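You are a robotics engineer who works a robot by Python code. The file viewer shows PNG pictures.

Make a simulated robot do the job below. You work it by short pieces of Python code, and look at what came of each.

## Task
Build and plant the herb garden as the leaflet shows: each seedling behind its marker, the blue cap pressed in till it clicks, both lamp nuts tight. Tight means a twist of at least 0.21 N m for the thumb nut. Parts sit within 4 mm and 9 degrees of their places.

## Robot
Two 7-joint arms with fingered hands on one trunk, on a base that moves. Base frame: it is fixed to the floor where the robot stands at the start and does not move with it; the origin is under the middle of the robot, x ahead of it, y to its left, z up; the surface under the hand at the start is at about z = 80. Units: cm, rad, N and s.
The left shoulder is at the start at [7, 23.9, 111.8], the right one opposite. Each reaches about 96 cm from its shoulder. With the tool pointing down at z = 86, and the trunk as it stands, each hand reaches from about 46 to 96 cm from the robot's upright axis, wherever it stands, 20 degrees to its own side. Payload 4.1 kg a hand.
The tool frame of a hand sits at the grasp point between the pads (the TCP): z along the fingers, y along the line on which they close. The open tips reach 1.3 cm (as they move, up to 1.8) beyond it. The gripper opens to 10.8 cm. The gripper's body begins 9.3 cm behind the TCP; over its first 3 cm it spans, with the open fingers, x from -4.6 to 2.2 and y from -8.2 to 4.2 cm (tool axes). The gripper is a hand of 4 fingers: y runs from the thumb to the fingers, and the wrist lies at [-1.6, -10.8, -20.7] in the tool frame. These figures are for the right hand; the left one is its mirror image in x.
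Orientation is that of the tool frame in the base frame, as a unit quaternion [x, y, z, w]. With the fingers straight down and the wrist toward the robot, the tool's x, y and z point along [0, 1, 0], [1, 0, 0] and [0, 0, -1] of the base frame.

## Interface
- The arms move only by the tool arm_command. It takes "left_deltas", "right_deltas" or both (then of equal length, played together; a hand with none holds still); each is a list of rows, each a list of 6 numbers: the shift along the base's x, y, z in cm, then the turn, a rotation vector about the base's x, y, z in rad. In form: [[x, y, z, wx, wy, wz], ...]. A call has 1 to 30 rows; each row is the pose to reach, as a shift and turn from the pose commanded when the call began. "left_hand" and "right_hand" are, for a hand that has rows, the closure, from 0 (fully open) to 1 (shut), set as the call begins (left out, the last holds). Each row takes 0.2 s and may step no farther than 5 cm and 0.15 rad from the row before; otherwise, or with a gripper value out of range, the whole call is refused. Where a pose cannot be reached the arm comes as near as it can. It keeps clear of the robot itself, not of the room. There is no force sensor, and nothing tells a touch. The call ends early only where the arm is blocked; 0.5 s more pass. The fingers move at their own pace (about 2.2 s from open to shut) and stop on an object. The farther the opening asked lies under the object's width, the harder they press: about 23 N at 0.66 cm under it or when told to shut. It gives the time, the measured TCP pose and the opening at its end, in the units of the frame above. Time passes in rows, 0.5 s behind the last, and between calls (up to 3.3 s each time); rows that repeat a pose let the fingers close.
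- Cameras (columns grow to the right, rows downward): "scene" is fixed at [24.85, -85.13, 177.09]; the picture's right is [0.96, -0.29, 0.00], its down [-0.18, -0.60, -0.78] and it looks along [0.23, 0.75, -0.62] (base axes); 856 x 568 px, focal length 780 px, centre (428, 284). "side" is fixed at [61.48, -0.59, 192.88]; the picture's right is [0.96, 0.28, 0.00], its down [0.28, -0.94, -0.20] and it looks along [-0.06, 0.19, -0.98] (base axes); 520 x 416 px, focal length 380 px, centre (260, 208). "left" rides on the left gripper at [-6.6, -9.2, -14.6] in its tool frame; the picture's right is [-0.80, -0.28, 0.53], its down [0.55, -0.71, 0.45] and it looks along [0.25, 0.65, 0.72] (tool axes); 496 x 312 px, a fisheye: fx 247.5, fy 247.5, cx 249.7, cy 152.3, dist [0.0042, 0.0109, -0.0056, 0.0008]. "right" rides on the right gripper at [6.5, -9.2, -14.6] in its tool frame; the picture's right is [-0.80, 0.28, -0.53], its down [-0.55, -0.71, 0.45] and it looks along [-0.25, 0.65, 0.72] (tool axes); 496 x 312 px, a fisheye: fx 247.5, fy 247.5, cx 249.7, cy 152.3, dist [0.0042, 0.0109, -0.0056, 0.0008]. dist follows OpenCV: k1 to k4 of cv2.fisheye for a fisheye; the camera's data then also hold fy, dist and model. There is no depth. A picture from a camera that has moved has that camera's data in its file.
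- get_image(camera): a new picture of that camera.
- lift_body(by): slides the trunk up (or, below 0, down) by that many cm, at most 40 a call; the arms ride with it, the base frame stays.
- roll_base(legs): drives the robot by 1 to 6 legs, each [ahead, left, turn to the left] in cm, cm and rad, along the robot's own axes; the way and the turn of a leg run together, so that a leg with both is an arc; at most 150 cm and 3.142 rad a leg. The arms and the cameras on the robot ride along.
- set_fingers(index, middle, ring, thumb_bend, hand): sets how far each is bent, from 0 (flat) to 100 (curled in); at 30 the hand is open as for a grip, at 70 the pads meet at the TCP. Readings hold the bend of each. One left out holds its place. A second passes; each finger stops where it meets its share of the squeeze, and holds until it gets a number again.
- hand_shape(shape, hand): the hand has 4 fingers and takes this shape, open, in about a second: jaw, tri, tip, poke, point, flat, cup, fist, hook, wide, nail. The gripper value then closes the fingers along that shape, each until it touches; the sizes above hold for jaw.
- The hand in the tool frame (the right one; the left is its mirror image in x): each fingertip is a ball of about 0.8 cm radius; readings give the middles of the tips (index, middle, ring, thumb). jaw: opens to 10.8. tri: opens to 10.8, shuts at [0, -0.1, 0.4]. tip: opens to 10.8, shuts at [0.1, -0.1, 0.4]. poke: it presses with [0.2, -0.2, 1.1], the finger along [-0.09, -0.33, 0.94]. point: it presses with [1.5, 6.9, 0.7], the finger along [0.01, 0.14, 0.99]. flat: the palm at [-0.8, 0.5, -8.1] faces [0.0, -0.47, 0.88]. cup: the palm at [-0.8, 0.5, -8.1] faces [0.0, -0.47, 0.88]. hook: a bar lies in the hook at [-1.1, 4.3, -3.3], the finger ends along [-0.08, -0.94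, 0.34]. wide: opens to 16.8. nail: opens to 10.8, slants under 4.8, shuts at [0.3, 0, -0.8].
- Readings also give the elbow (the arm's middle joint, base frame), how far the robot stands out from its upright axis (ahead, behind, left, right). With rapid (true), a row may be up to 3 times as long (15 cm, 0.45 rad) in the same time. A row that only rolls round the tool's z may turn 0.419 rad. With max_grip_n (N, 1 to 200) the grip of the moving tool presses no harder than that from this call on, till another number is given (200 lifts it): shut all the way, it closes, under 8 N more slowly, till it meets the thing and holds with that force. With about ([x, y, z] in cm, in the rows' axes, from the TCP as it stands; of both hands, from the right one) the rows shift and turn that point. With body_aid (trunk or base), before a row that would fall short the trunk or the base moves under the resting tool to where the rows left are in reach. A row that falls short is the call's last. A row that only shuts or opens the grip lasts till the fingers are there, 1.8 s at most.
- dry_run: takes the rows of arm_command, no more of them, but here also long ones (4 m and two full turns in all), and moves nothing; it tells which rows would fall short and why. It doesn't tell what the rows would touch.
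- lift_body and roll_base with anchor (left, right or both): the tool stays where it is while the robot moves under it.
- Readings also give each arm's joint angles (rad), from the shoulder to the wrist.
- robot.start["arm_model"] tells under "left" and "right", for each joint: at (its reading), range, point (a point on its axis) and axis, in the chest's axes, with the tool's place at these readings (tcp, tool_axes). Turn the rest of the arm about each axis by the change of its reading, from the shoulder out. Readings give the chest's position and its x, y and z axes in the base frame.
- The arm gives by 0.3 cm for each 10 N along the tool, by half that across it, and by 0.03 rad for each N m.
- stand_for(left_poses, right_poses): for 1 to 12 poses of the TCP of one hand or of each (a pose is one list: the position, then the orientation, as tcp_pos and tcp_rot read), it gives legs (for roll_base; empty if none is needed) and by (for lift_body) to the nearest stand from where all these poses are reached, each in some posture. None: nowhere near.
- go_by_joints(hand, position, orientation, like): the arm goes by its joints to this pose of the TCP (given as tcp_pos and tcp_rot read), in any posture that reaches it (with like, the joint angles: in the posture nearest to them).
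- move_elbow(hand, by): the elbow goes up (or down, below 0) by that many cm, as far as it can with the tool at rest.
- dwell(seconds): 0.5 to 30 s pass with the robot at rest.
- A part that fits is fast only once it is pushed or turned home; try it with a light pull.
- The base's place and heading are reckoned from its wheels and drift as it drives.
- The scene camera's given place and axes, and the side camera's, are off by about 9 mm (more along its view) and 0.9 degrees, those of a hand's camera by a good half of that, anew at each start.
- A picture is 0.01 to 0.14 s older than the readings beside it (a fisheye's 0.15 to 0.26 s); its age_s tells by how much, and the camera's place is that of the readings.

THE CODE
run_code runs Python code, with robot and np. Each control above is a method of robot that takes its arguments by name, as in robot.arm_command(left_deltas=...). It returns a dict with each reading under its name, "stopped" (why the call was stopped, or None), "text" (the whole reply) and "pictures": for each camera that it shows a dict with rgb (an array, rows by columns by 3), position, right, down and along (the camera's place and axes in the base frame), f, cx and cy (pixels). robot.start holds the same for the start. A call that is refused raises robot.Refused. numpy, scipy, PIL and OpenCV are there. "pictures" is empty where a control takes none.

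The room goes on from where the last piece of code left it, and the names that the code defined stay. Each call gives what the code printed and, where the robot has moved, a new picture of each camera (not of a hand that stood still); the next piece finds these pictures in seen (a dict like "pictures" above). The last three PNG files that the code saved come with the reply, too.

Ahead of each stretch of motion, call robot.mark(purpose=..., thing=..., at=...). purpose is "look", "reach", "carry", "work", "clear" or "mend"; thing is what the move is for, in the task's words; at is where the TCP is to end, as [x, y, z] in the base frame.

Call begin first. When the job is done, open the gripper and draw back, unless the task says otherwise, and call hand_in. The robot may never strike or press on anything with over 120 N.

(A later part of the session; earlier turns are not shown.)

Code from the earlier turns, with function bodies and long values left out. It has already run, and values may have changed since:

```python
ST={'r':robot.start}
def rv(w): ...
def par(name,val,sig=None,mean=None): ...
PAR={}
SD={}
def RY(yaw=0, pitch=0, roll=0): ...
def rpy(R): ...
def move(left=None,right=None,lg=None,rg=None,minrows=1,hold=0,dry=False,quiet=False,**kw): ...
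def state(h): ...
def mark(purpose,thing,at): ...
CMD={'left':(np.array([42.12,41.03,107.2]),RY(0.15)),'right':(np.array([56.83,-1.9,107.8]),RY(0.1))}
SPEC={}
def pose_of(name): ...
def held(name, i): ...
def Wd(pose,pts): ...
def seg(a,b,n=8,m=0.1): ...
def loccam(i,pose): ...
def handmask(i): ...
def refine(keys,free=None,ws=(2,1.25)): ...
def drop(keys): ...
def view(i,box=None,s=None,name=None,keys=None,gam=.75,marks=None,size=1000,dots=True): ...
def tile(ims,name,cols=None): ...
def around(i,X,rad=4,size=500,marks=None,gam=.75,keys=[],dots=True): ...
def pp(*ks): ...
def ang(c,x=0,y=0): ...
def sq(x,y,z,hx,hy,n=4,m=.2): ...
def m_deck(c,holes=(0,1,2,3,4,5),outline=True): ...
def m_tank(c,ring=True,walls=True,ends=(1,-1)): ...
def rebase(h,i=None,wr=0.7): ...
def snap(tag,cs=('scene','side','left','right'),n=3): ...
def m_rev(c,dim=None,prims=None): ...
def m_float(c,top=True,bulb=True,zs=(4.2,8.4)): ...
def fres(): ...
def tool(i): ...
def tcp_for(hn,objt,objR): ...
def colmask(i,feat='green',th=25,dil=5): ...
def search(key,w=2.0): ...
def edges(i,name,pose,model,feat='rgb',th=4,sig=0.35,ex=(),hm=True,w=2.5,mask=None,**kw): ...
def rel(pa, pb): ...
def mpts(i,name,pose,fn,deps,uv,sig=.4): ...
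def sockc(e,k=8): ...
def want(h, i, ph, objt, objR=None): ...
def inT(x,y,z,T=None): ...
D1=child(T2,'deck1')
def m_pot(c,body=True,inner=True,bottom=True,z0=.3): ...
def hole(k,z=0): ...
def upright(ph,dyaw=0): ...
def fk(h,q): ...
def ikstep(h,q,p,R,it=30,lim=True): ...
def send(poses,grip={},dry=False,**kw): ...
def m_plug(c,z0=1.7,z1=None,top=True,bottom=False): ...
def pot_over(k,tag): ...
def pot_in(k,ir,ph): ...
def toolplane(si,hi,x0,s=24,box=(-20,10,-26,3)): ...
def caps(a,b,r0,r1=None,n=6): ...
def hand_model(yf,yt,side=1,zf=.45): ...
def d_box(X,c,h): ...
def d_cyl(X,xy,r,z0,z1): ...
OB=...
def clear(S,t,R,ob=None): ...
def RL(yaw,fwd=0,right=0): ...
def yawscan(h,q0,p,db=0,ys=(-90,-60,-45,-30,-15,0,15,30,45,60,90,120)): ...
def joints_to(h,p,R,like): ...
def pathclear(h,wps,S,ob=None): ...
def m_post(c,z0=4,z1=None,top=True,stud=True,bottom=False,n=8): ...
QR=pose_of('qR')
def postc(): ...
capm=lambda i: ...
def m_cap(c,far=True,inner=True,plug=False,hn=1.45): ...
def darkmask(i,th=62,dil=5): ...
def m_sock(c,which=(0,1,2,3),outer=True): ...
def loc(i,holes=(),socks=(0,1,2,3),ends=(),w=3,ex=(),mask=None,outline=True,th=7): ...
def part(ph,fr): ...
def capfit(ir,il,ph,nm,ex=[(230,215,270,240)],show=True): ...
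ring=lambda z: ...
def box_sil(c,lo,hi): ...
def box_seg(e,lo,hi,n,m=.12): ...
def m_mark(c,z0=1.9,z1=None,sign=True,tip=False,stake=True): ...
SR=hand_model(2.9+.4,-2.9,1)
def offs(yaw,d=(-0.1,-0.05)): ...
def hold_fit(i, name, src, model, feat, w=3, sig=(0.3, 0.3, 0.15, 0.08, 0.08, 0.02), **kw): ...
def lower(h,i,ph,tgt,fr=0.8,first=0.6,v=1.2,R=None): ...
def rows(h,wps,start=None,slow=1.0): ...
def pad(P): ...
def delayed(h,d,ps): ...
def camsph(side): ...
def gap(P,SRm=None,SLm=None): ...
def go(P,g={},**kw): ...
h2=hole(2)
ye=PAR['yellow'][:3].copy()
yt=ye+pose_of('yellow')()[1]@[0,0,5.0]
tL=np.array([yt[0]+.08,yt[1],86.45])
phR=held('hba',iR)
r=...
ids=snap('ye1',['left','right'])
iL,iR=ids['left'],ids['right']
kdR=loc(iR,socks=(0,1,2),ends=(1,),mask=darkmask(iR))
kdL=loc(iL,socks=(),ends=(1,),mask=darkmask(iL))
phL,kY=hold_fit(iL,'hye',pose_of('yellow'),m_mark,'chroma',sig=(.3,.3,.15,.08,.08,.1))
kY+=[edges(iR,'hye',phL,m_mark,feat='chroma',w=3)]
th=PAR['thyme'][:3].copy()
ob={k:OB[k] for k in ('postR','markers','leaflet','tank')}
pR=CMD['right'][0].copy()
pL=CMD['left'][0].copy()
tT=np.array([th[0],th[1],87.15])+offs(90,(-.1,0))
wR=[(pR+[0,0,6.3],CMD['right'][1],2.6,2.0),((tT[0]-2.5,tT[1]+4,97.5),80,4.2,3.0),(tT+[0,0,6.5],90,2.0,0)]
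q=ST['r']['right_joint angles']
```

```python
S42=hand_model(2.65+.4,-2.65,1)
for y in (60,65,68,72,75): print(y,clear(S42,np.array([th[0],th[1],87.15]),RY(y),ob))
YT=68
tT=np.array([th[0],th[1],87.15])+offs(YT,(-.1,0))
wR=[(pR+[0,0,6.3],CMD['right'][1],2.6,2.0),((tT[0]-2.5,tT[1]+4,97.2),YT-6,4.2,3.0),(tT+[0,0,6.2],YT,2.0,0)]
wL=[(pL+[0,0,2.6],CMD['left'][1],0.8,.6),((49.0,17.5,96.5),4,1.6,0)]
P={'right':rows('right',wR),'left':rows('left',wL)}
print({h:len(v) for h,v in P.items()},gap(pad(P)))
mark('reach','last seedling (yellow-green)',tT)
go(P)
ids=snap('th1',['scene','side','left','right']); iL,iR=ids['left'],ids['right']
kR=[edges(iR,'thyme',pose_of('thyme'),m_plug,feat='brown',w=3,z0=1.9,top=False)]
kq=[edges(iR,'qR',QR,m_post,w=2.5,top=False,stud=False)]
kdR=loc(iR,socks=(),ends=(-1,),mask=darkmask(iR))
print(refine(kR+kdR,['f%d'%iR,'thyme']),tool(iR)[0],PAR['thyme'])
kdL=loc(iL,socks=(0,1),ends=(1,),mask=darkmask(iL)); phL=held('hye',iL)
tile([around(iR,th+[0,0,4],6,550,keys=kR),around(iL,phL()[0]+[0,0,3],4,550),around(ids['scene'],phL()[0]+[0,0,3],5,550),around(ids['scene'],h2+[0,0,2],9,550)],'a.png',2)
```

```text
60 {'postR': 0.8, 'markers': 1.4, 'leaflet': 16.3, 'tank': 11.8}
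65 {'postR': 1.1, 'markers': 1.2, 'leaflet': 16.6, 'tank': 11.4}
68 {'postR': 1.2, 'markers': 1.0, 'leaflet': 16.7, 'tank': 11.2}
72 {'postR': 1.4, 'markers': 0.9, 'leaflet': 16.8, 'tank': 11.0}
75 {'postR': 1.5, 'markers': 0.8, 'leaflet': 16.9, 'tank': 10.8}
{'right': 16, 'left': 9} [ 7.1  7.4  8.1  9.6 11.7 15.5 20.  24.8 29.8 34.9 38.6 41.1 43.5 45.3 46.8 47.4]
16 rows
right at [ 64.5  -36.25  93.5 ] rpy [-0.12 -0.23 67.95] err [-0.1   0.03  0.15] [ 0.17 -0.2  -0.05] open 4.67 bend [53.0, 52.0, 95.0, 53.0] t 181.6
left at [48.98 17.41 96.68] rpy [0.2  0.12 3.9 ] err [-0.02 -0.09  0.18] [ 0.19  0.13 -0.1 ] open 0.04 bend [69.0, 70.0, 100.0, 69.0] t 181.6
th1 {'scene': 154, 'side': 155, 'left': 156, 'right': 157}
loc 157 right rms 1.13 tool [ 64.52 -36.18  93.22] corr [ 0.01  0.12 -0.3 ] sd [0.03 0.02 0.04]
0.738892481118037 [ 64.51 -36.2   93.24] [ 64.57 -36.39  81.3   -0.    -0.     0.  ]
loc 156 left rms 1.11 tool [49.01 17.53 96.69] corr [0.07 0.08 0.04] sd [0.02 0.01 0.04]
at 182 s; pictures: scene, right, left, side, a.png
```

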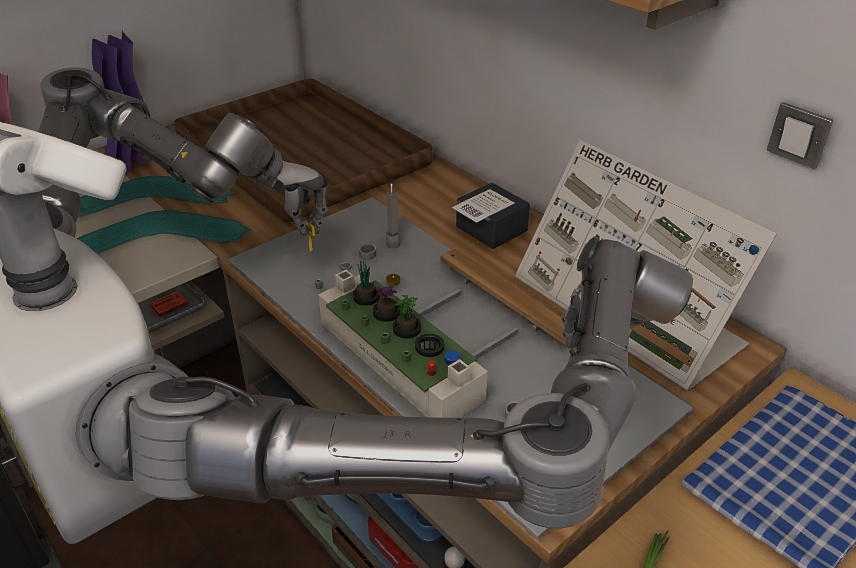

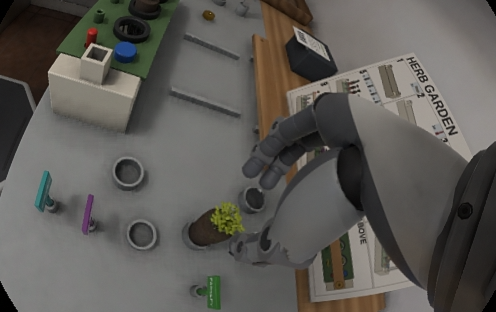

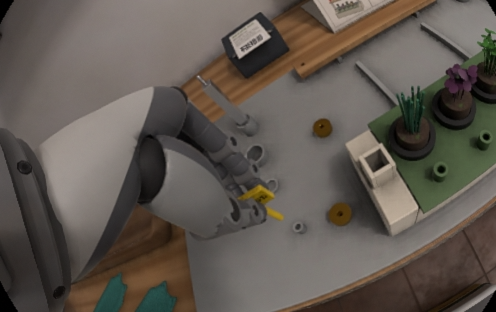

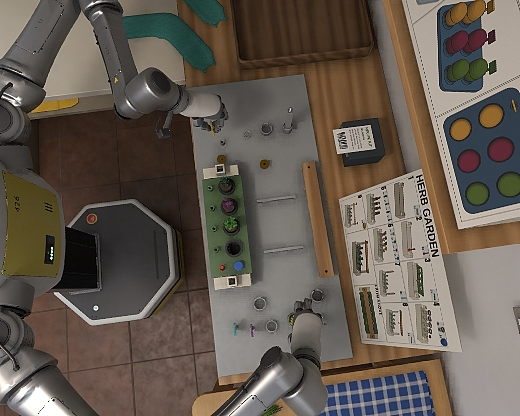

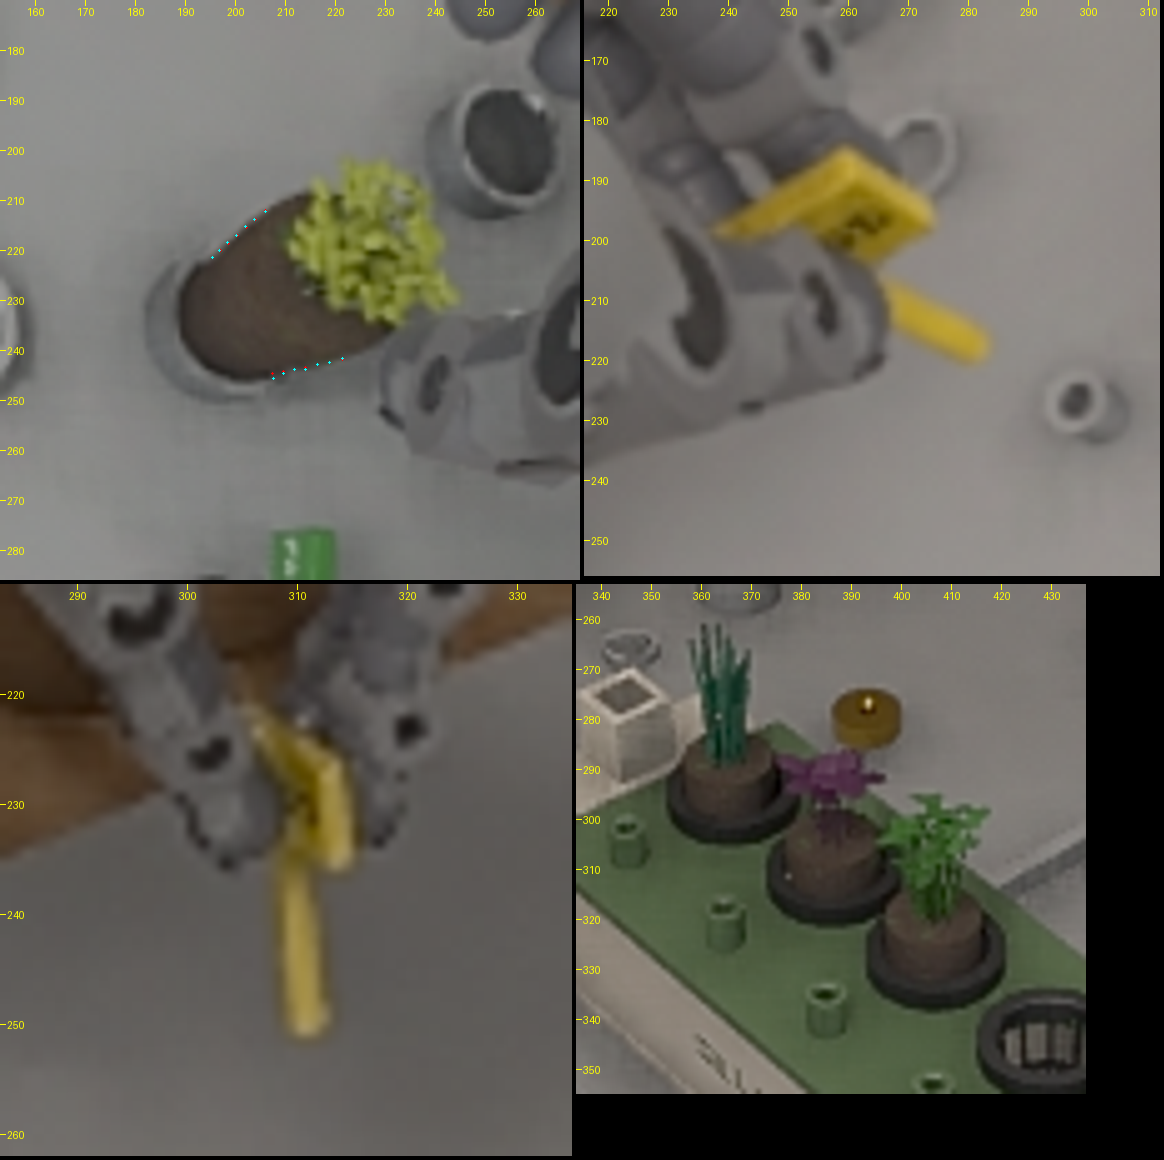

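```python
def m_mark2(c,z0=0.25,z1=2.2,sign=True,tip=True,stake=True,skip=()):
    def lh(): H,h,w,t,r=PAR['mdim']; return (-t,-w,H-h),(t,w,H)
    E=box_sil(c,*lh())
    fs,_=m_rev(c,'mdim',lambda d:[('side',z0,d[4],z1,d[4],5)]+([('near',0,d[4],3,0.9)] if tip else []))
    def f():
        o=[]
        if sign:
            for j,e in enumerate(E):
                if j in skip: continue
                o.append(box_seg(e,*lh(),8 if e[0]==1 else (4 if e[0]==2 else 2)))
        return o+(fs() if stake else [])
    return f,['mdim']
iS=ids['scene']; iT=ids['side']
for k in [k for k in SPEC if k[1]=='hye']: 
    try: drop(k)
    except Exception as e: print('drop',e); break
par('hye',np.array([0.1,0.03,-5.3,0,np.radians(-2),0]),[.5,.5,.2,.1,.1,.15]); phL=held('hye',iL)
kY=[edges(iL,'hye',phL,m_mark2,feat='chroma',w=5,sign=False,hm=False,z1=1.9),edges(iS,'hye',phL,m_mark2,feat='chroma',w=3,sign=False,z1=3.2)]
print(refine(kY,['hye'],ws=(3,2)),PAR['hye'][:3],np.degrees(PAR['hye'][3:]))
kY=[edges(iL,'hye',phL,m_mark2,feat='chroma',w=2.5,hm=False,z1=1.9),edges(iS,'hye',phL,m_mark2,feat='chroma',w=2,z1=3.2)]
print(refine(kY,['hye'],ws=(2,1.25)),PAR['hye'][:3],np.degrees(PAR['hye'][3:]),SD['hye'][:3],np.degrees(SD['hye'][3:]))
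kM=[edges(iR,n_,pose_of(n_),m_mark,feat='chroma',w=2.5) for n_ in('teal','purple','green')]
old={n_:PAR[n_].copy() for n_ in('teal','purple','green')}
print(refine(kM,['teal','purple','green']))
for n_ in old: print(n_,old[n_][:3],PAR[n_][:3],np.degrees(PAR[n_][3:]))
tile([around(iL,phL()[0]+[0,0,3],3,600,keys=kY),around(iS,phL()[0]+[0,0,3],4,600,keys=kY),around(iR,np.array([50,-37,85.]),5,600,keys=kM),around(iR,np.array([64.5,-42.9,85.]),3,600,keys=kM)],'a.png',2)
```

```text
0.5561837770759186 [-0.25 -0.23 -5.18] [-3.82  1.2   7.37]
1.0045181128299316 [-0.29 -0.23 -5.11] [-2.34  0.83  1.85] [0.02 0.02 0.03] [0.25 0.27 0.91]
0.9983896349767394
teal [ 47.92 -36.41  81.29] [ 47.93 -36.41  81.29] [0.01 0.54 0.17]
purple [ 52.39 -37.42  81.28] [ 52.34 -37.43  81.23] [-0.29  1.99 -0.11]
green [ 64.48 -42.89  81.28] [ 64.48 -42.88  81.3 ] [0.11 0.16 0.86]
at 182 s; pictures: a.png
```

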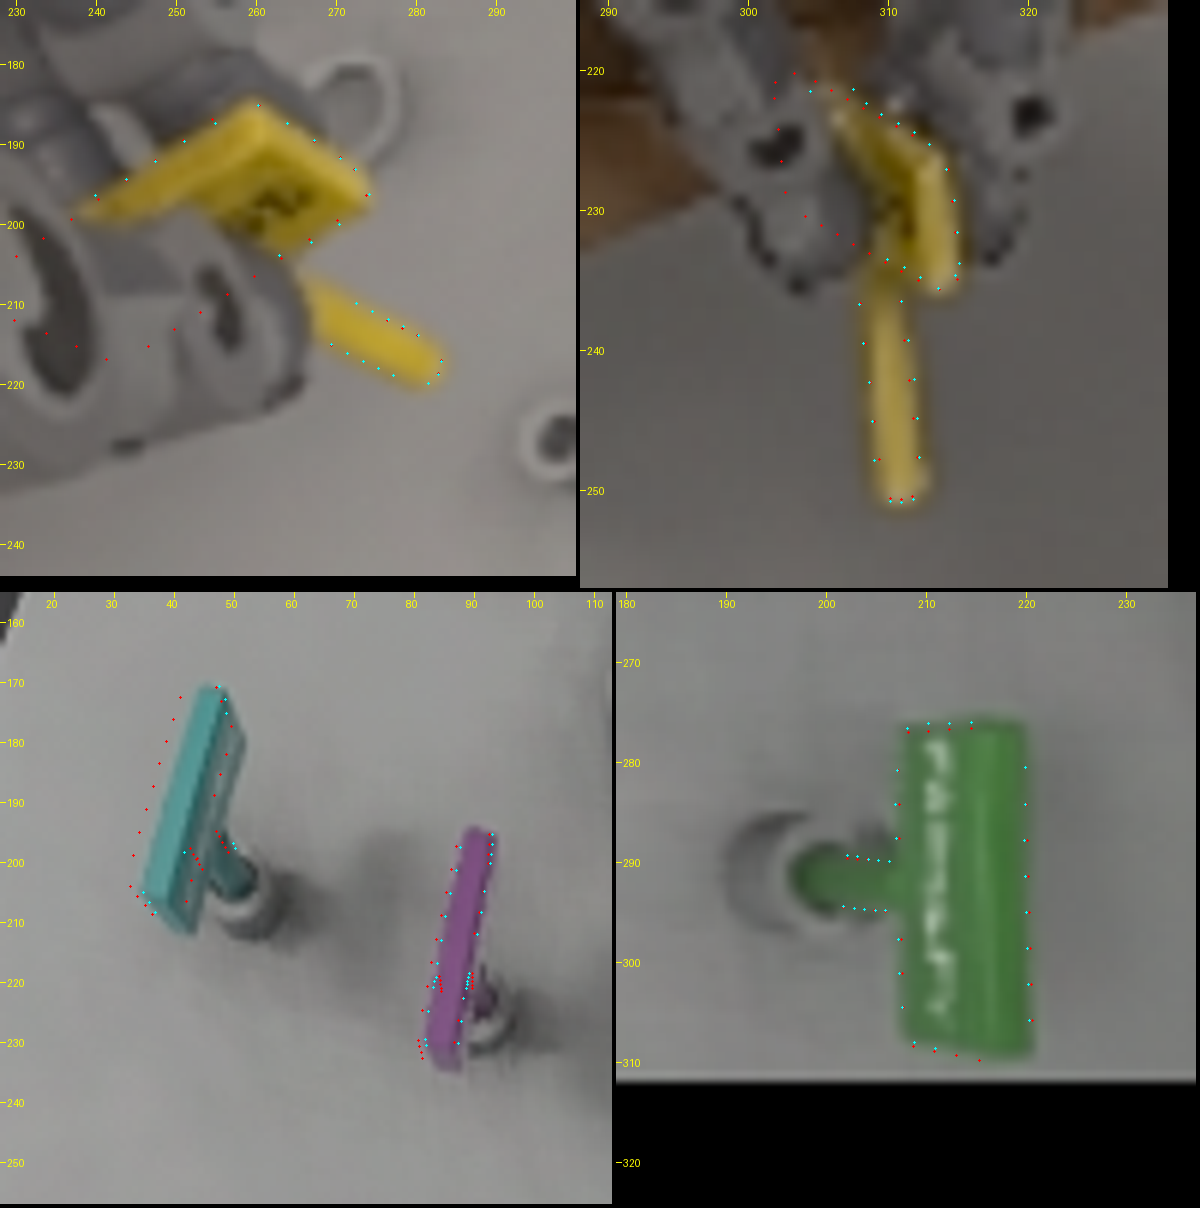

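```python
kM=[edges(iR,n_,pose_of(n_),m_mark,feat='chroma',w=5,stake=(n_=='teal')) for n_ in('teal','purple')]
print(refine(kM,['teal','purple'],ws=(4,2.5,1.5)))
for n_ in old: print(n_,old[n_][:3],PAR[n_][:3],np.degrees(PAR[n_][3:]))
iR0=iR
rebase('right',iR); th=PAR['thyme'][:3].copy()
tT=np.array([th[0],th[1],87.15])+offs(YT,(-.1,0))
mark('reach','last seedling (yellow-green)',tT)
move(right=[(tT+[0,0,4],YT,1.2,1.0),(tT,YT,1.3,0)],rg=1-4.25/10.8,max_grip_n=9)
ids=snap('th2',['right']); iR=ids['right']
kR=[edges(iR,'thyme',pose_of('thyme'),m_plug,feat='brown',w=3,z0=1.9,top=False)]
kM2=[edges(iR,n_,pose_of(n_),m_mark,feat='chroma',w=3) for n_ in('teal','green')]
kdR=loc(iR,socks=(),ends=(-1,),mask=darkmask(iR),outline=True)
print(refine(kR+kdR+kM2,['f%d'%iR]),tool(iR)[0],tT)
tile([around(iR,th+[0,0,4],6,650,keys=kR),around(iR0,np.array([50,-37,85.]),5,650,keys=kM),around(iR,np.array([50,-37,85.]),5,650,keys=kM2)],'a.png',3)
```

```text
1.0891677188470352
teal [ 47.92 -36.41  81.29] [ 47.94 -36.4   81.28] [0.11 0.44 0.26]
purple [ 52.39 -37.42  81.28] [ 52.38 -37.43  81.23] [-0.29  1.64 -0.02]
green [ 64.48 -42.89  81.28] [ 64.48 -42.88  81.3 ] [0.11 0.16 0.86]
rebase right [-0.09  0.08 -0.11] [ 0.13 -0.15  0.11]
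6 rows
right at [ 64.71 -36.34  87.47] rpy [-0.   -0.23 67.95] err [ 0.11 -0.05  0.32] [ 0.21 -0.09 -0.05] open 4.3 bend [54.0, 54.0, 95.0, 54.0] t 183.3
th2 {'right': 158}
loc 158 right rms 2.73 tool [ 64.55 -36.24  87.43] corr [-0.14  0.21 -0.04] sd [0.01 0.01 0.02]
1.4891037710990773 [ 64.51 -36.22  87.54] [ 64.61 -36.3   87.15]
at 183 s; pictures: scene, right, side, a.png
```

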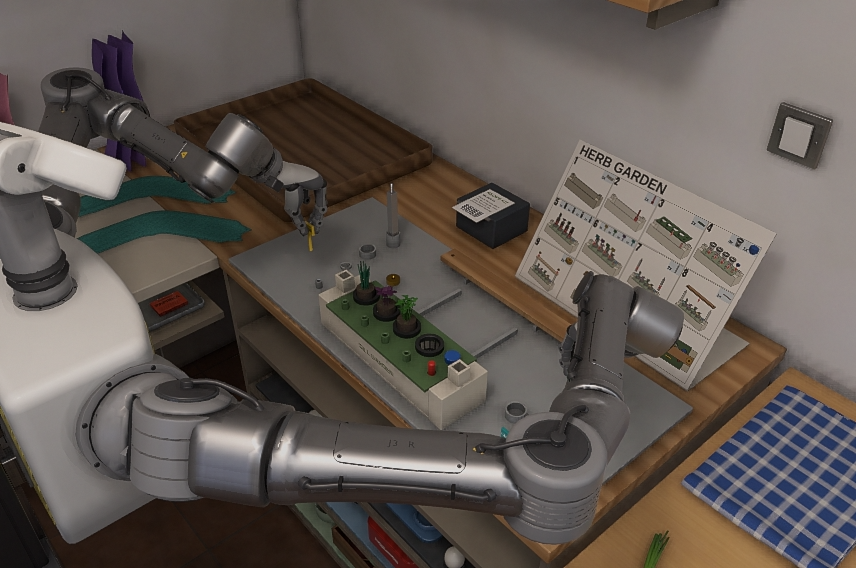

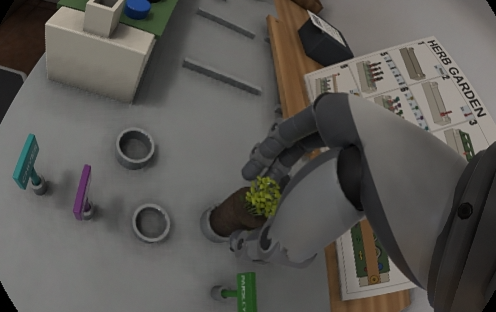

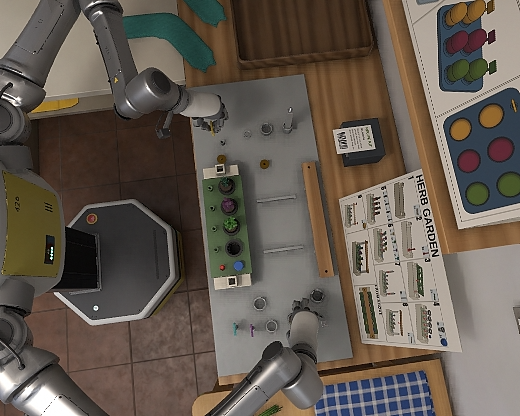

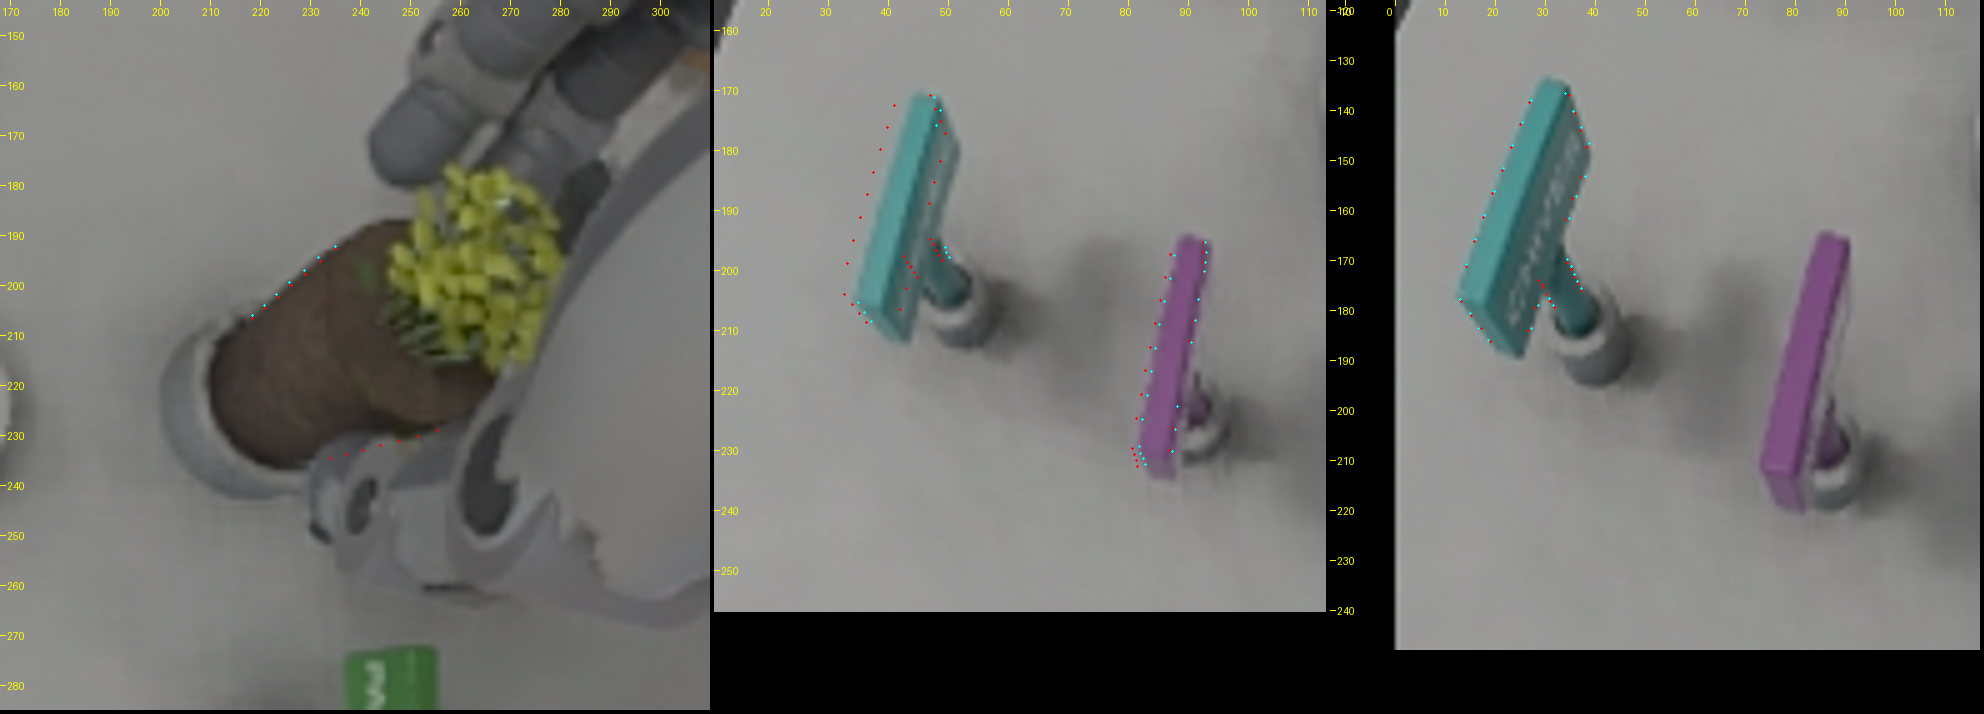

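```python
for n_ in old: PAR[n_][:]=old[n_]
kk=[edges(iR0,n_,pose_of(n_),m_mark,feat='chroma',w=5) for n_ in('teal','purple','green')]
print(refine(kk+[(iR0,'thyme'),(iR0,'deck'),(iR0,'tank')],['f%d'%iR0],ws=(4,3,2,1.25)),tool(iR0)[0],PAR['f%d'%iR0])
pR=CMD['right'][0]+[.06,-.06,-.35]
r=send({'right':[(pR,CMD['right'][1])]*3},{'right':1},max_grip_n=9); state('right')
ids=snap('th3',['right']); iR=ids['right']
kM2=[edges(iR,n_,pose_of(n_),m_mark,feat='chroma',w=3) for n_ in('teal','purple','green')]
print(refine(kM2,['f%d'%iR]),tool(iR)[0],tT)
phR,kR=hold_fit(iR,'hth',pose_of('thyme'),m_plug,'brown',z0=1.9,top=False)
tile([around(iR,th+[0,0,4],6,650,keys=kR),around(iR0,np.array([50,-37,85.]),5,650,keys=kk)],'a.png',3)
```

```text
1.0612214347198377 [ 64.44 -36.25  93.57] [-0.07  0.05  0.06  0.    0.    0.  ]
right at [ 64.63 -36.34  87.13] rpy [-0.12 -0.23 67.95] err [-0.04  0.02  0.33] [ 0.17 -0.2  -0.05] open 2.82 bend [61.0, 61.0, 95.0, 58.0] t 184.4
th3 {'right': 159}
1.077401604669218 [ 64.57 -36.27  87.13] [ 64.61 -36.3   87.15]
init check [0. 0. 0.]
hth rms 0.57 [-0.09  0.02 -5.83] [  0.33  -0.13 -68.09] sd [0.28 0.13 0.15] [1.92 4.2  1.15]
at 184 s; pictures: scene, right, side, a.png
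```

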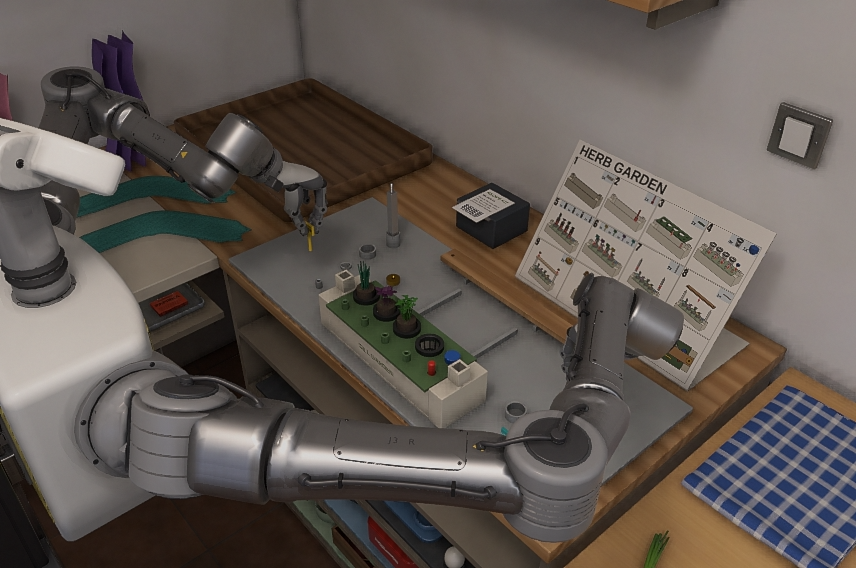

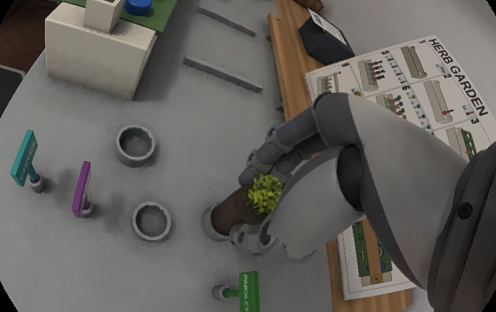

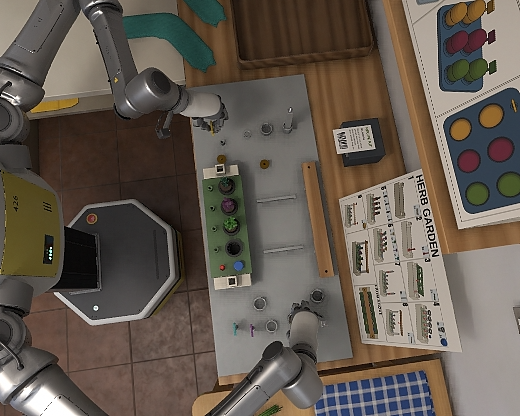

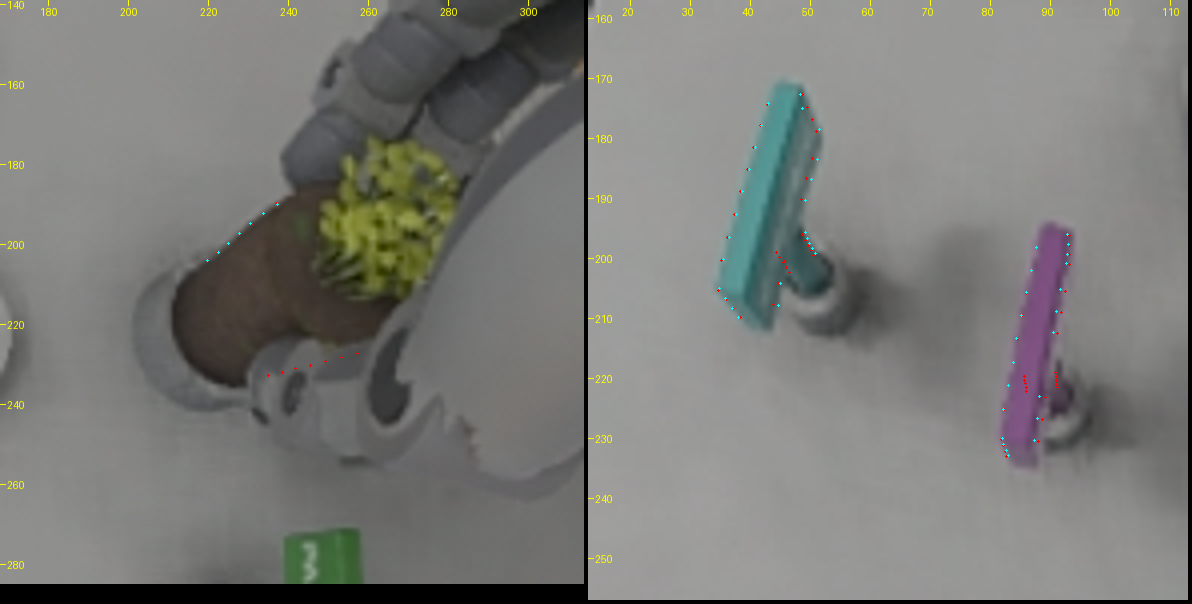

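```python
rebase('right',iR); h4=hole(4); pR=CMD['right'][0].copy()
p4,R4=tcp_for('hth',[h4[0],h4[1],90.1],rv([0,0,np.radians(22-68)])); print(p4,rpy(R4))
wR=[(pR+[0,0,3.0],YT,1.3,0.8),(pR+[-2.5,3,10],YT-4,3.0,2.5),(p4+[1.5,-1.8,2.0],R4,3.8,1.5),(p4,R4,1.3,0)]
print(pathclear('right',wR,S42,ob))
mark('carry','last seedling to pot 4',p4)
move(right=wR)
ids=snap('th4',['scene','left','right']); iL,iR,iS=ids['left'],ids['right'],ids['scene']
kdR=loc(iR,socks=(1,2,3),ends=(),mask=darkmask(iR))
phR=held('hth',iR); par('hth',PAR['hth'].copy(),[.3,.3,.15,.06,.06,.02])
k1=[edges(iR,'hth',phR,m_plug,feat='brown',w=3,z0=.3,z1=4.5,top=False,bottom=True)]
print(refine(k1,['hth'])); print(PAR['hth'][:3],np.degrees(PAR['hth'][3:]),phR()[0],phR()[1][:,2],h4)
tile([around(iR,phR()[0]+[0,0,2],5,650,keys=k1+kdR),around(iS,phR()[0]+[0,0,2],6,650)],'a.png',2)
```

```text
rebase right [-0.09  0.08  0.33] [0.25 0.19 0.09]
[ 50.51 -14.88  95.93] [-0.33  0.13 22.09]
{'postR': 1.3, 'markers': 1.1, 'leaflet': 16.7, 'tank': 5.6}
16 rows
right at [ 50.56 -15.01  95.88] rpy [-0.49  0.3  21.84] err [ 0.05 -0.13 -0.05] [-0.21  0.09 -0.24] open 2.62 bend [61.0, 62.0, 100.0, 59.0] t 188.1
th4 {'scene': 160, 'left': 161, 'right': 162}
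loc 162 right rms 0.77 tool [ 50.63 -14.9   95.93] corr [0.1  0.06 0.04] sd [0.02 0.01 0.03]
1.3126755683478541
[-0.22  0.12 -5.84] [  1.13   1.02 -68.31] [ 50.38 -14.92  90.1 ] [ 0.03 -0.    1.  ] [ 50.42 -14.93  88.33]
at 188 s; pictures: scene, right, side, a.png
```

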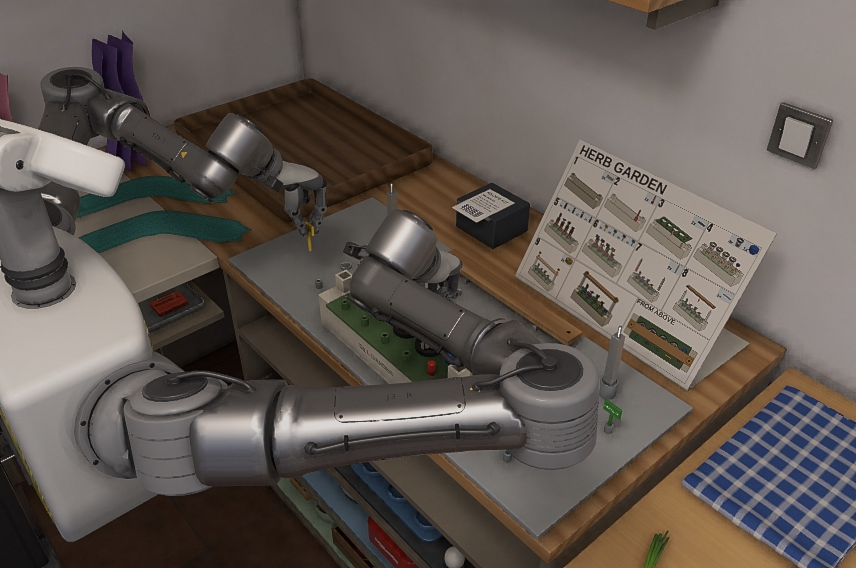

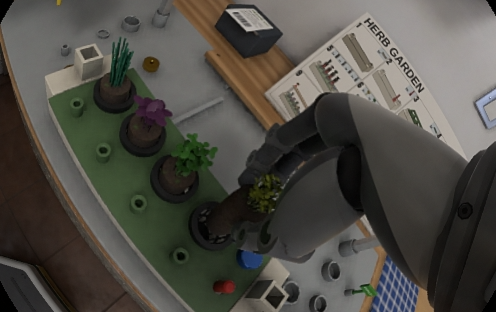

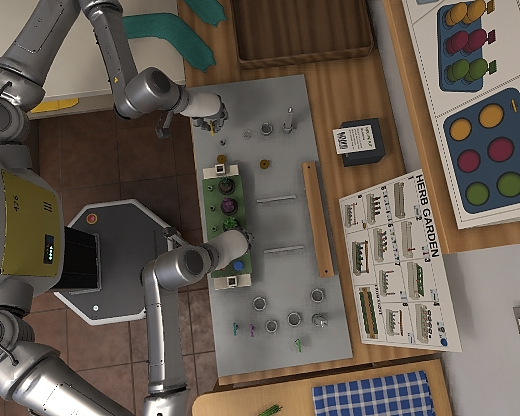

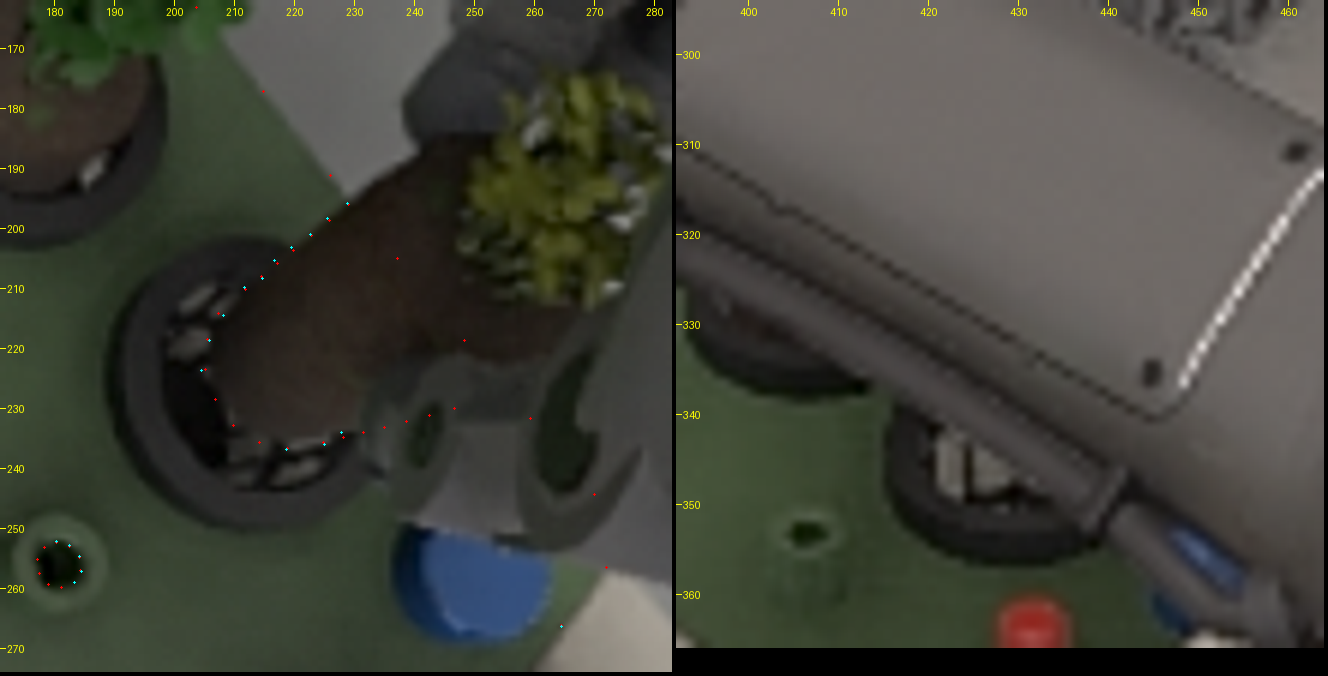

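```python
w=lower('right',iR,phR,[h4[0],h4[1],84.8],fr=0.5,first=0.5)
mark('carry','last seedling into pot 4',w[-1][0])
move(right=w)
ids=snap('th5',['right']); iR=ids['right']
kdR=loc(iR,socks=(0,1,2,3),ends=(),mask=darkmask(iR)); phR=held('hth',iR); print(phR()[0],h4)
print([ (k,np.round(Wd(D1,[-3.44,10.78-5.8*k,1.36]),2)) for k in range(4)] if 'Wd' in globals() else '')
print(PAR['ddim'])
tile([around(iR,h4+[0,0,2],6,700,keys=kdR)],'a.png',1)
```

```text
6 rows
right at [ 50.56 -15.03  90.7 ] rpy [-0.96 -0.39 21.95] err [ 0.08 -0.15  0.07] [-0.3   0.   -0.14] open 2.62 bend [61.0, 62.0, 100.0, 59.0] t 189.8
th5 {'right': 163}
loc 163 right rms 0.77 tool [ 50.55 -14.9   90.7 ] corr [-0.05  0.05  0.04] sd [0.01 0.01 0.02]
[ 50.38 -14.96  84.86] [ 50.42 -14.93  88.33]
[(0, array([45.88,  2.55, 89.68])), (1, array([45.79, -3.25, 89.7 ])), (2, array([45.7 , -9.05, 89.72])), (3, array([ 45.62, -14.85,  89.74]))]
[  5.6   13.85   0.47   1.38  10.78   5.8    2.13  -3.44   1.36   0.7    0.33   2.19 -11.6    0.85  -2.22 -11.62   0.74]
at 190 s; pictures: scene, right, side, a.png
```

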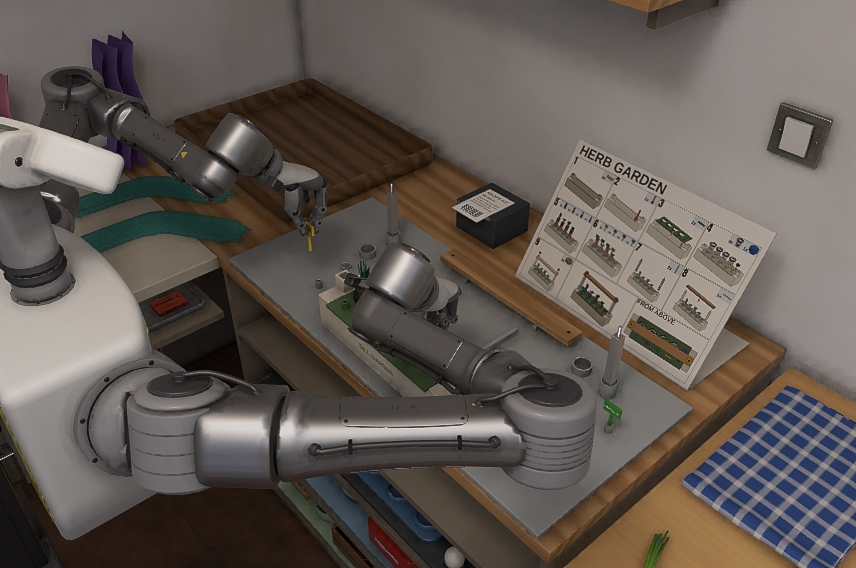

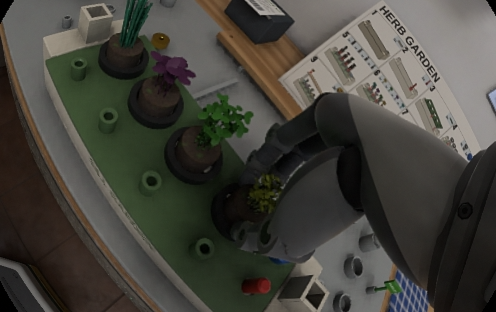

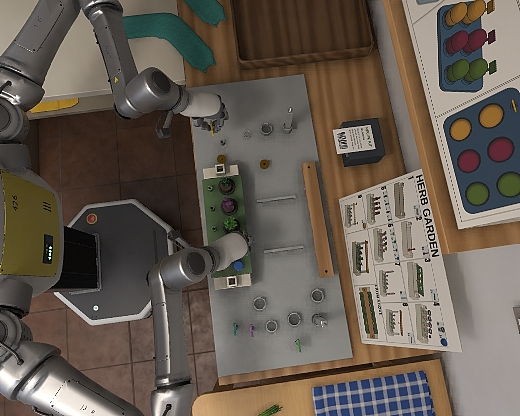

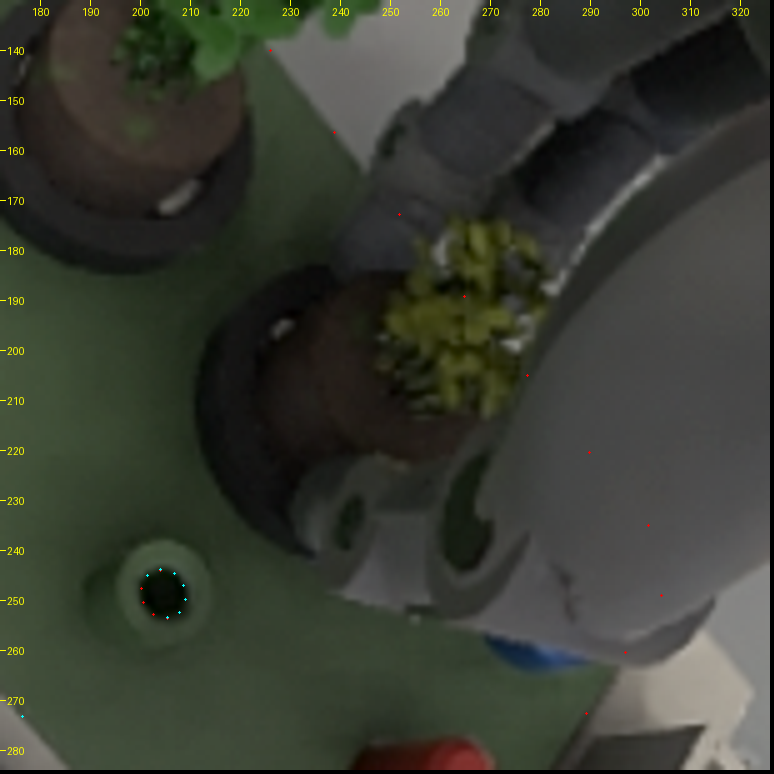

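```python
def sk(k): return Wd(D1,[-3.44,10.78-5.8*(k-1),1.36])
dyaw=np.degrees(np.arctan2(D1()[1][1,0],D1()[1][0,0])); print('deck yaw',dyaw)
RM=rv([0,0,np.radians(dyaw)])
rebase('right',iR,0); rebase('left',156)
te=PAR['teal'][:3].copy(); pR=CMD['right'][0].copy(); RR=CMD['right'][1]
relrows=[(pR+[0,0,-.15],RR)]*2
wR=[(pR+[0,0,5.8],RR,2.4,2.0),((te[0]+.3,te[1]+2.5,96.5),16,4.2,2.0),((te[0]+.1,te[1],94.3),15,1.8,0)]
p4,R4=tcp_for('hye',sk(4)+[0,0,.75],RM); print(p4,rpy(R4))
wL=[((44.6,9,98.2),2,3.5,3.0),(p4+[-.6,2.5,2.3],R4,4.0,2.0),(p4,R4,1.2,0)]
P={'right':relrows+rows('right',wR,start=relrows[-1]),'left':delayed('left',3,rows('left',wL))}
S05=hand_model(1.0+.4,-1.0,-1)
print({h:len(v) for h,v in P.items()},gap(pad(P),SLm=S05))
assert gap(pad(P),SLm=S05).min()>3.5
mark('carry','yellow marker to socket 4 (right hand lets go of the seedling and goes to the teal marker)',p4)
go(P,{'right':1-4.6/10.8})
ids=snap('ye2',['scene','side','left','right']); iL,iR,iS=ids['left'],ids['right'],ids['scene']
kdL=loc(iL,socks=(1,2),ends=(-1,),mask=darkmask(iL)); kdR=loc(iR,socks=(),ends=(-1,),mask=darkmask(iR))
phL=held('hye',iL); print(phL()[0],sk(4))
tile([around(iL,sk(4)+[0,0,2],3.5,600,keys=kdL),around(iR,sk(4)+[0,0,2],4,600,keys=kdR),around(iS,sk(4)+[0,0,2],5,600)],'a.png',3)
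```

```text
deck yaw -0.8606900090483368
rebase right [ 0.08 -0.02  0.07] [-0.43  0.01 -0.27]
rebase left [0.01 0.03 0.19] [0.31 0.18 0.07]
[ 45.83 -14.84  95.61] [ 2.34 -0.83 -2.72]
{'right': 14, 'left': 17} [18.8 18.8 18.6 17.6 15.8 14.8 14.9 15.8 16.7 16.4 14.9 13.  11.3  9.7  7.9  7.   6.4]
left hand would fall short: row 7, 8, 9 (row 7: joint 4, 6 at its end (1 is at the shoulder); short by 2.8 cm and 0.017 rad; the last pose is in reach with the trunk moved by 15.0 cm; with body_aid the robot looks for a place from which the rows are in reach)
left fingertips at the last pose, as now bent (base frame): [[48.7, 4.3, 94.9], [48.2, 6.2, 95.1], [46.4, 7.1, 102.7], [46.9, 4.6, 95.1]]
right fingertips at the last pose, as now bent (base frame): [[59.7, -11.9, 93.9], [60.8, -13.4, 93.9], [60.1, -16.2, 101.4], [57.1, -15.3, 94.0]]
Traceback (most recent call last):
  File "code109", line 15, in <module>
    go(P,{'right':1-4.6/10.8})
    ~~^^^^^^^^^^^^^^^^^^^^^^^^
  File "code94", line 14, in go
    r=send(pad(P),g,**kw); print(len(pad(P)[next(iter(P))]),'rows'); [state(h) for h in P]; return r
  File "code48", line 9, in send
    if 'every row is in reach' not in d['text']: print(d['text']); raise RuntimeError('dry run: not in reach; nothing moved in this call')
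                                                                   ^^^^^^^^^^^^^^^^^^^^^^^^^^^^^^^^^^^^^^^^^^^^^^^^^^^^^^^^^^^^^^^^^^^^^^^
RuntimeError: dry run: not in reach; nothing moved in this call
at 190 s; pictures: scene, side
```

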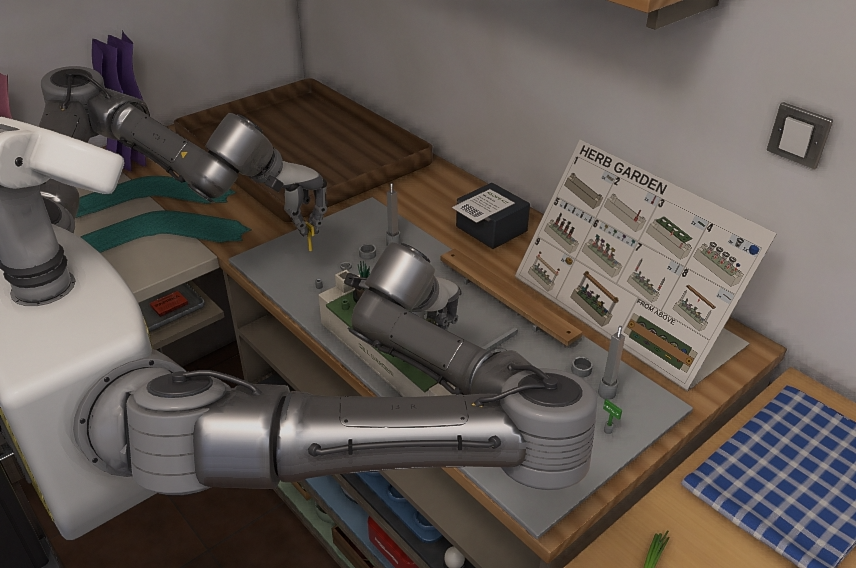

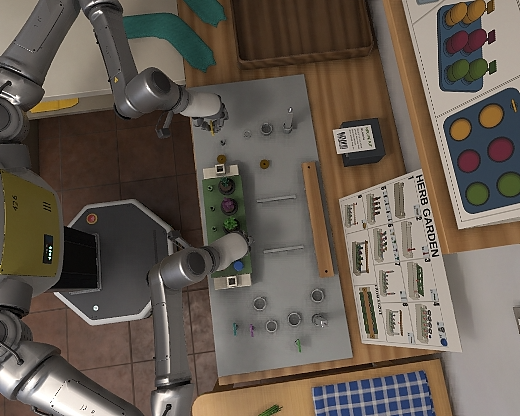

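```python
def tryp(h,wps):
    d=send({h:rows(h,wps)[:30]},dry=True); return d['text'].split('\n')[0][:230]
print(ST['r']['left_joint angles'],ST['r']['chest position'])
for nm,w in {'over':[((48.5,8,102.5),-5,3.5,3.0),(p4+[0.3,4,5],R4,4.0,2.5),(p4,R4,1.5,0)],
 'front yaw':[((46.3,7,98.2),-20,3.5,3.0),((45.6,-5,98),-12,4,3),(p4+[-.2,2,2.0],R4,4.0,2.0),(p4,R4,1.2,0)],
 'front low':[((46.3,9,97.0),-10,3.5,3.0),((45.4,-5,96.8),-8,4,3),(p4+[-.2,2,1.0],R4,4.0,1.0),(p4,R4,1.2,0)],
 'front0':[((47,9,97.0),0,3.5,3.0),((45.8,-5,96.8),-2,4,3),(p4+[-.2,2,1.0],R4,4.0,1.0),(p4,R4,1.2,0)],
 }.items(): print(nm,tryp('left',w+[(p4-[0,0,2.3],R4,2,0)]))
print(tryp('right',wR+[((te[0],te[1],86.5),0,4,0),((te[0],te[1],96.5),0,4,0),((45.8,-20,97),0,4.5,0),((45.8,2.5,96.5),0,4.8,0),((45.8,2.5,93.5),0,4.8,0)]))
print(len(rows('right',wR+[((te[0],te[1],86.5),0,4,0),((te[0],te[1],96.5),0,4,0),((45.8,-20,97),0,4.5,0),((45.8,2.5,96.5),0,4.8,0),((45.8,2.5,93.5),0,4.8,0)])))
```

```text
[1.215, 1.365, -1.199, 2.485, 0.913, -1.4, 1.55] [-2.43, -8.09, 112.88]
over left hand would fall short: row 13, 14, 15, 16, 17 (row 13: the arm would meet the other arm; short by 0.6 cm and 0.0 rad; the last pose is in reach with the trunk moved by 15.0 cm; with body_aid the robot looks for a place from w
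front yaw left hand would fall short: row 13, 14, 15, 16, 17 (row 13: the arm would meet the other arm; short by 1.0 cm and 0.017 rad; the last pose is in reach with the trunk moved by 15.0 cm; with body_aid the robot looks for a place from
front low left hand would fall short: row 12, 13, 14, 15, 16 (row 12: the arm would meet the other arm; short by 1.4 cm and 0.017 rad; the last pose is in reach with the trunk moved by 15.0 cm; with body_aid the robot looks for a place from
front0 left hand would fall short: row 12, 13, 14, 15, 16 (row 12: the arm would meet the other arm; short by 1.8 cm and 0.017 rad; the last pose is in reach with the trunk moved by 15.0 cm; with body_aid the robot looks for a place from
every row is in reach
34
at 190 s; pictures: scene, side
```

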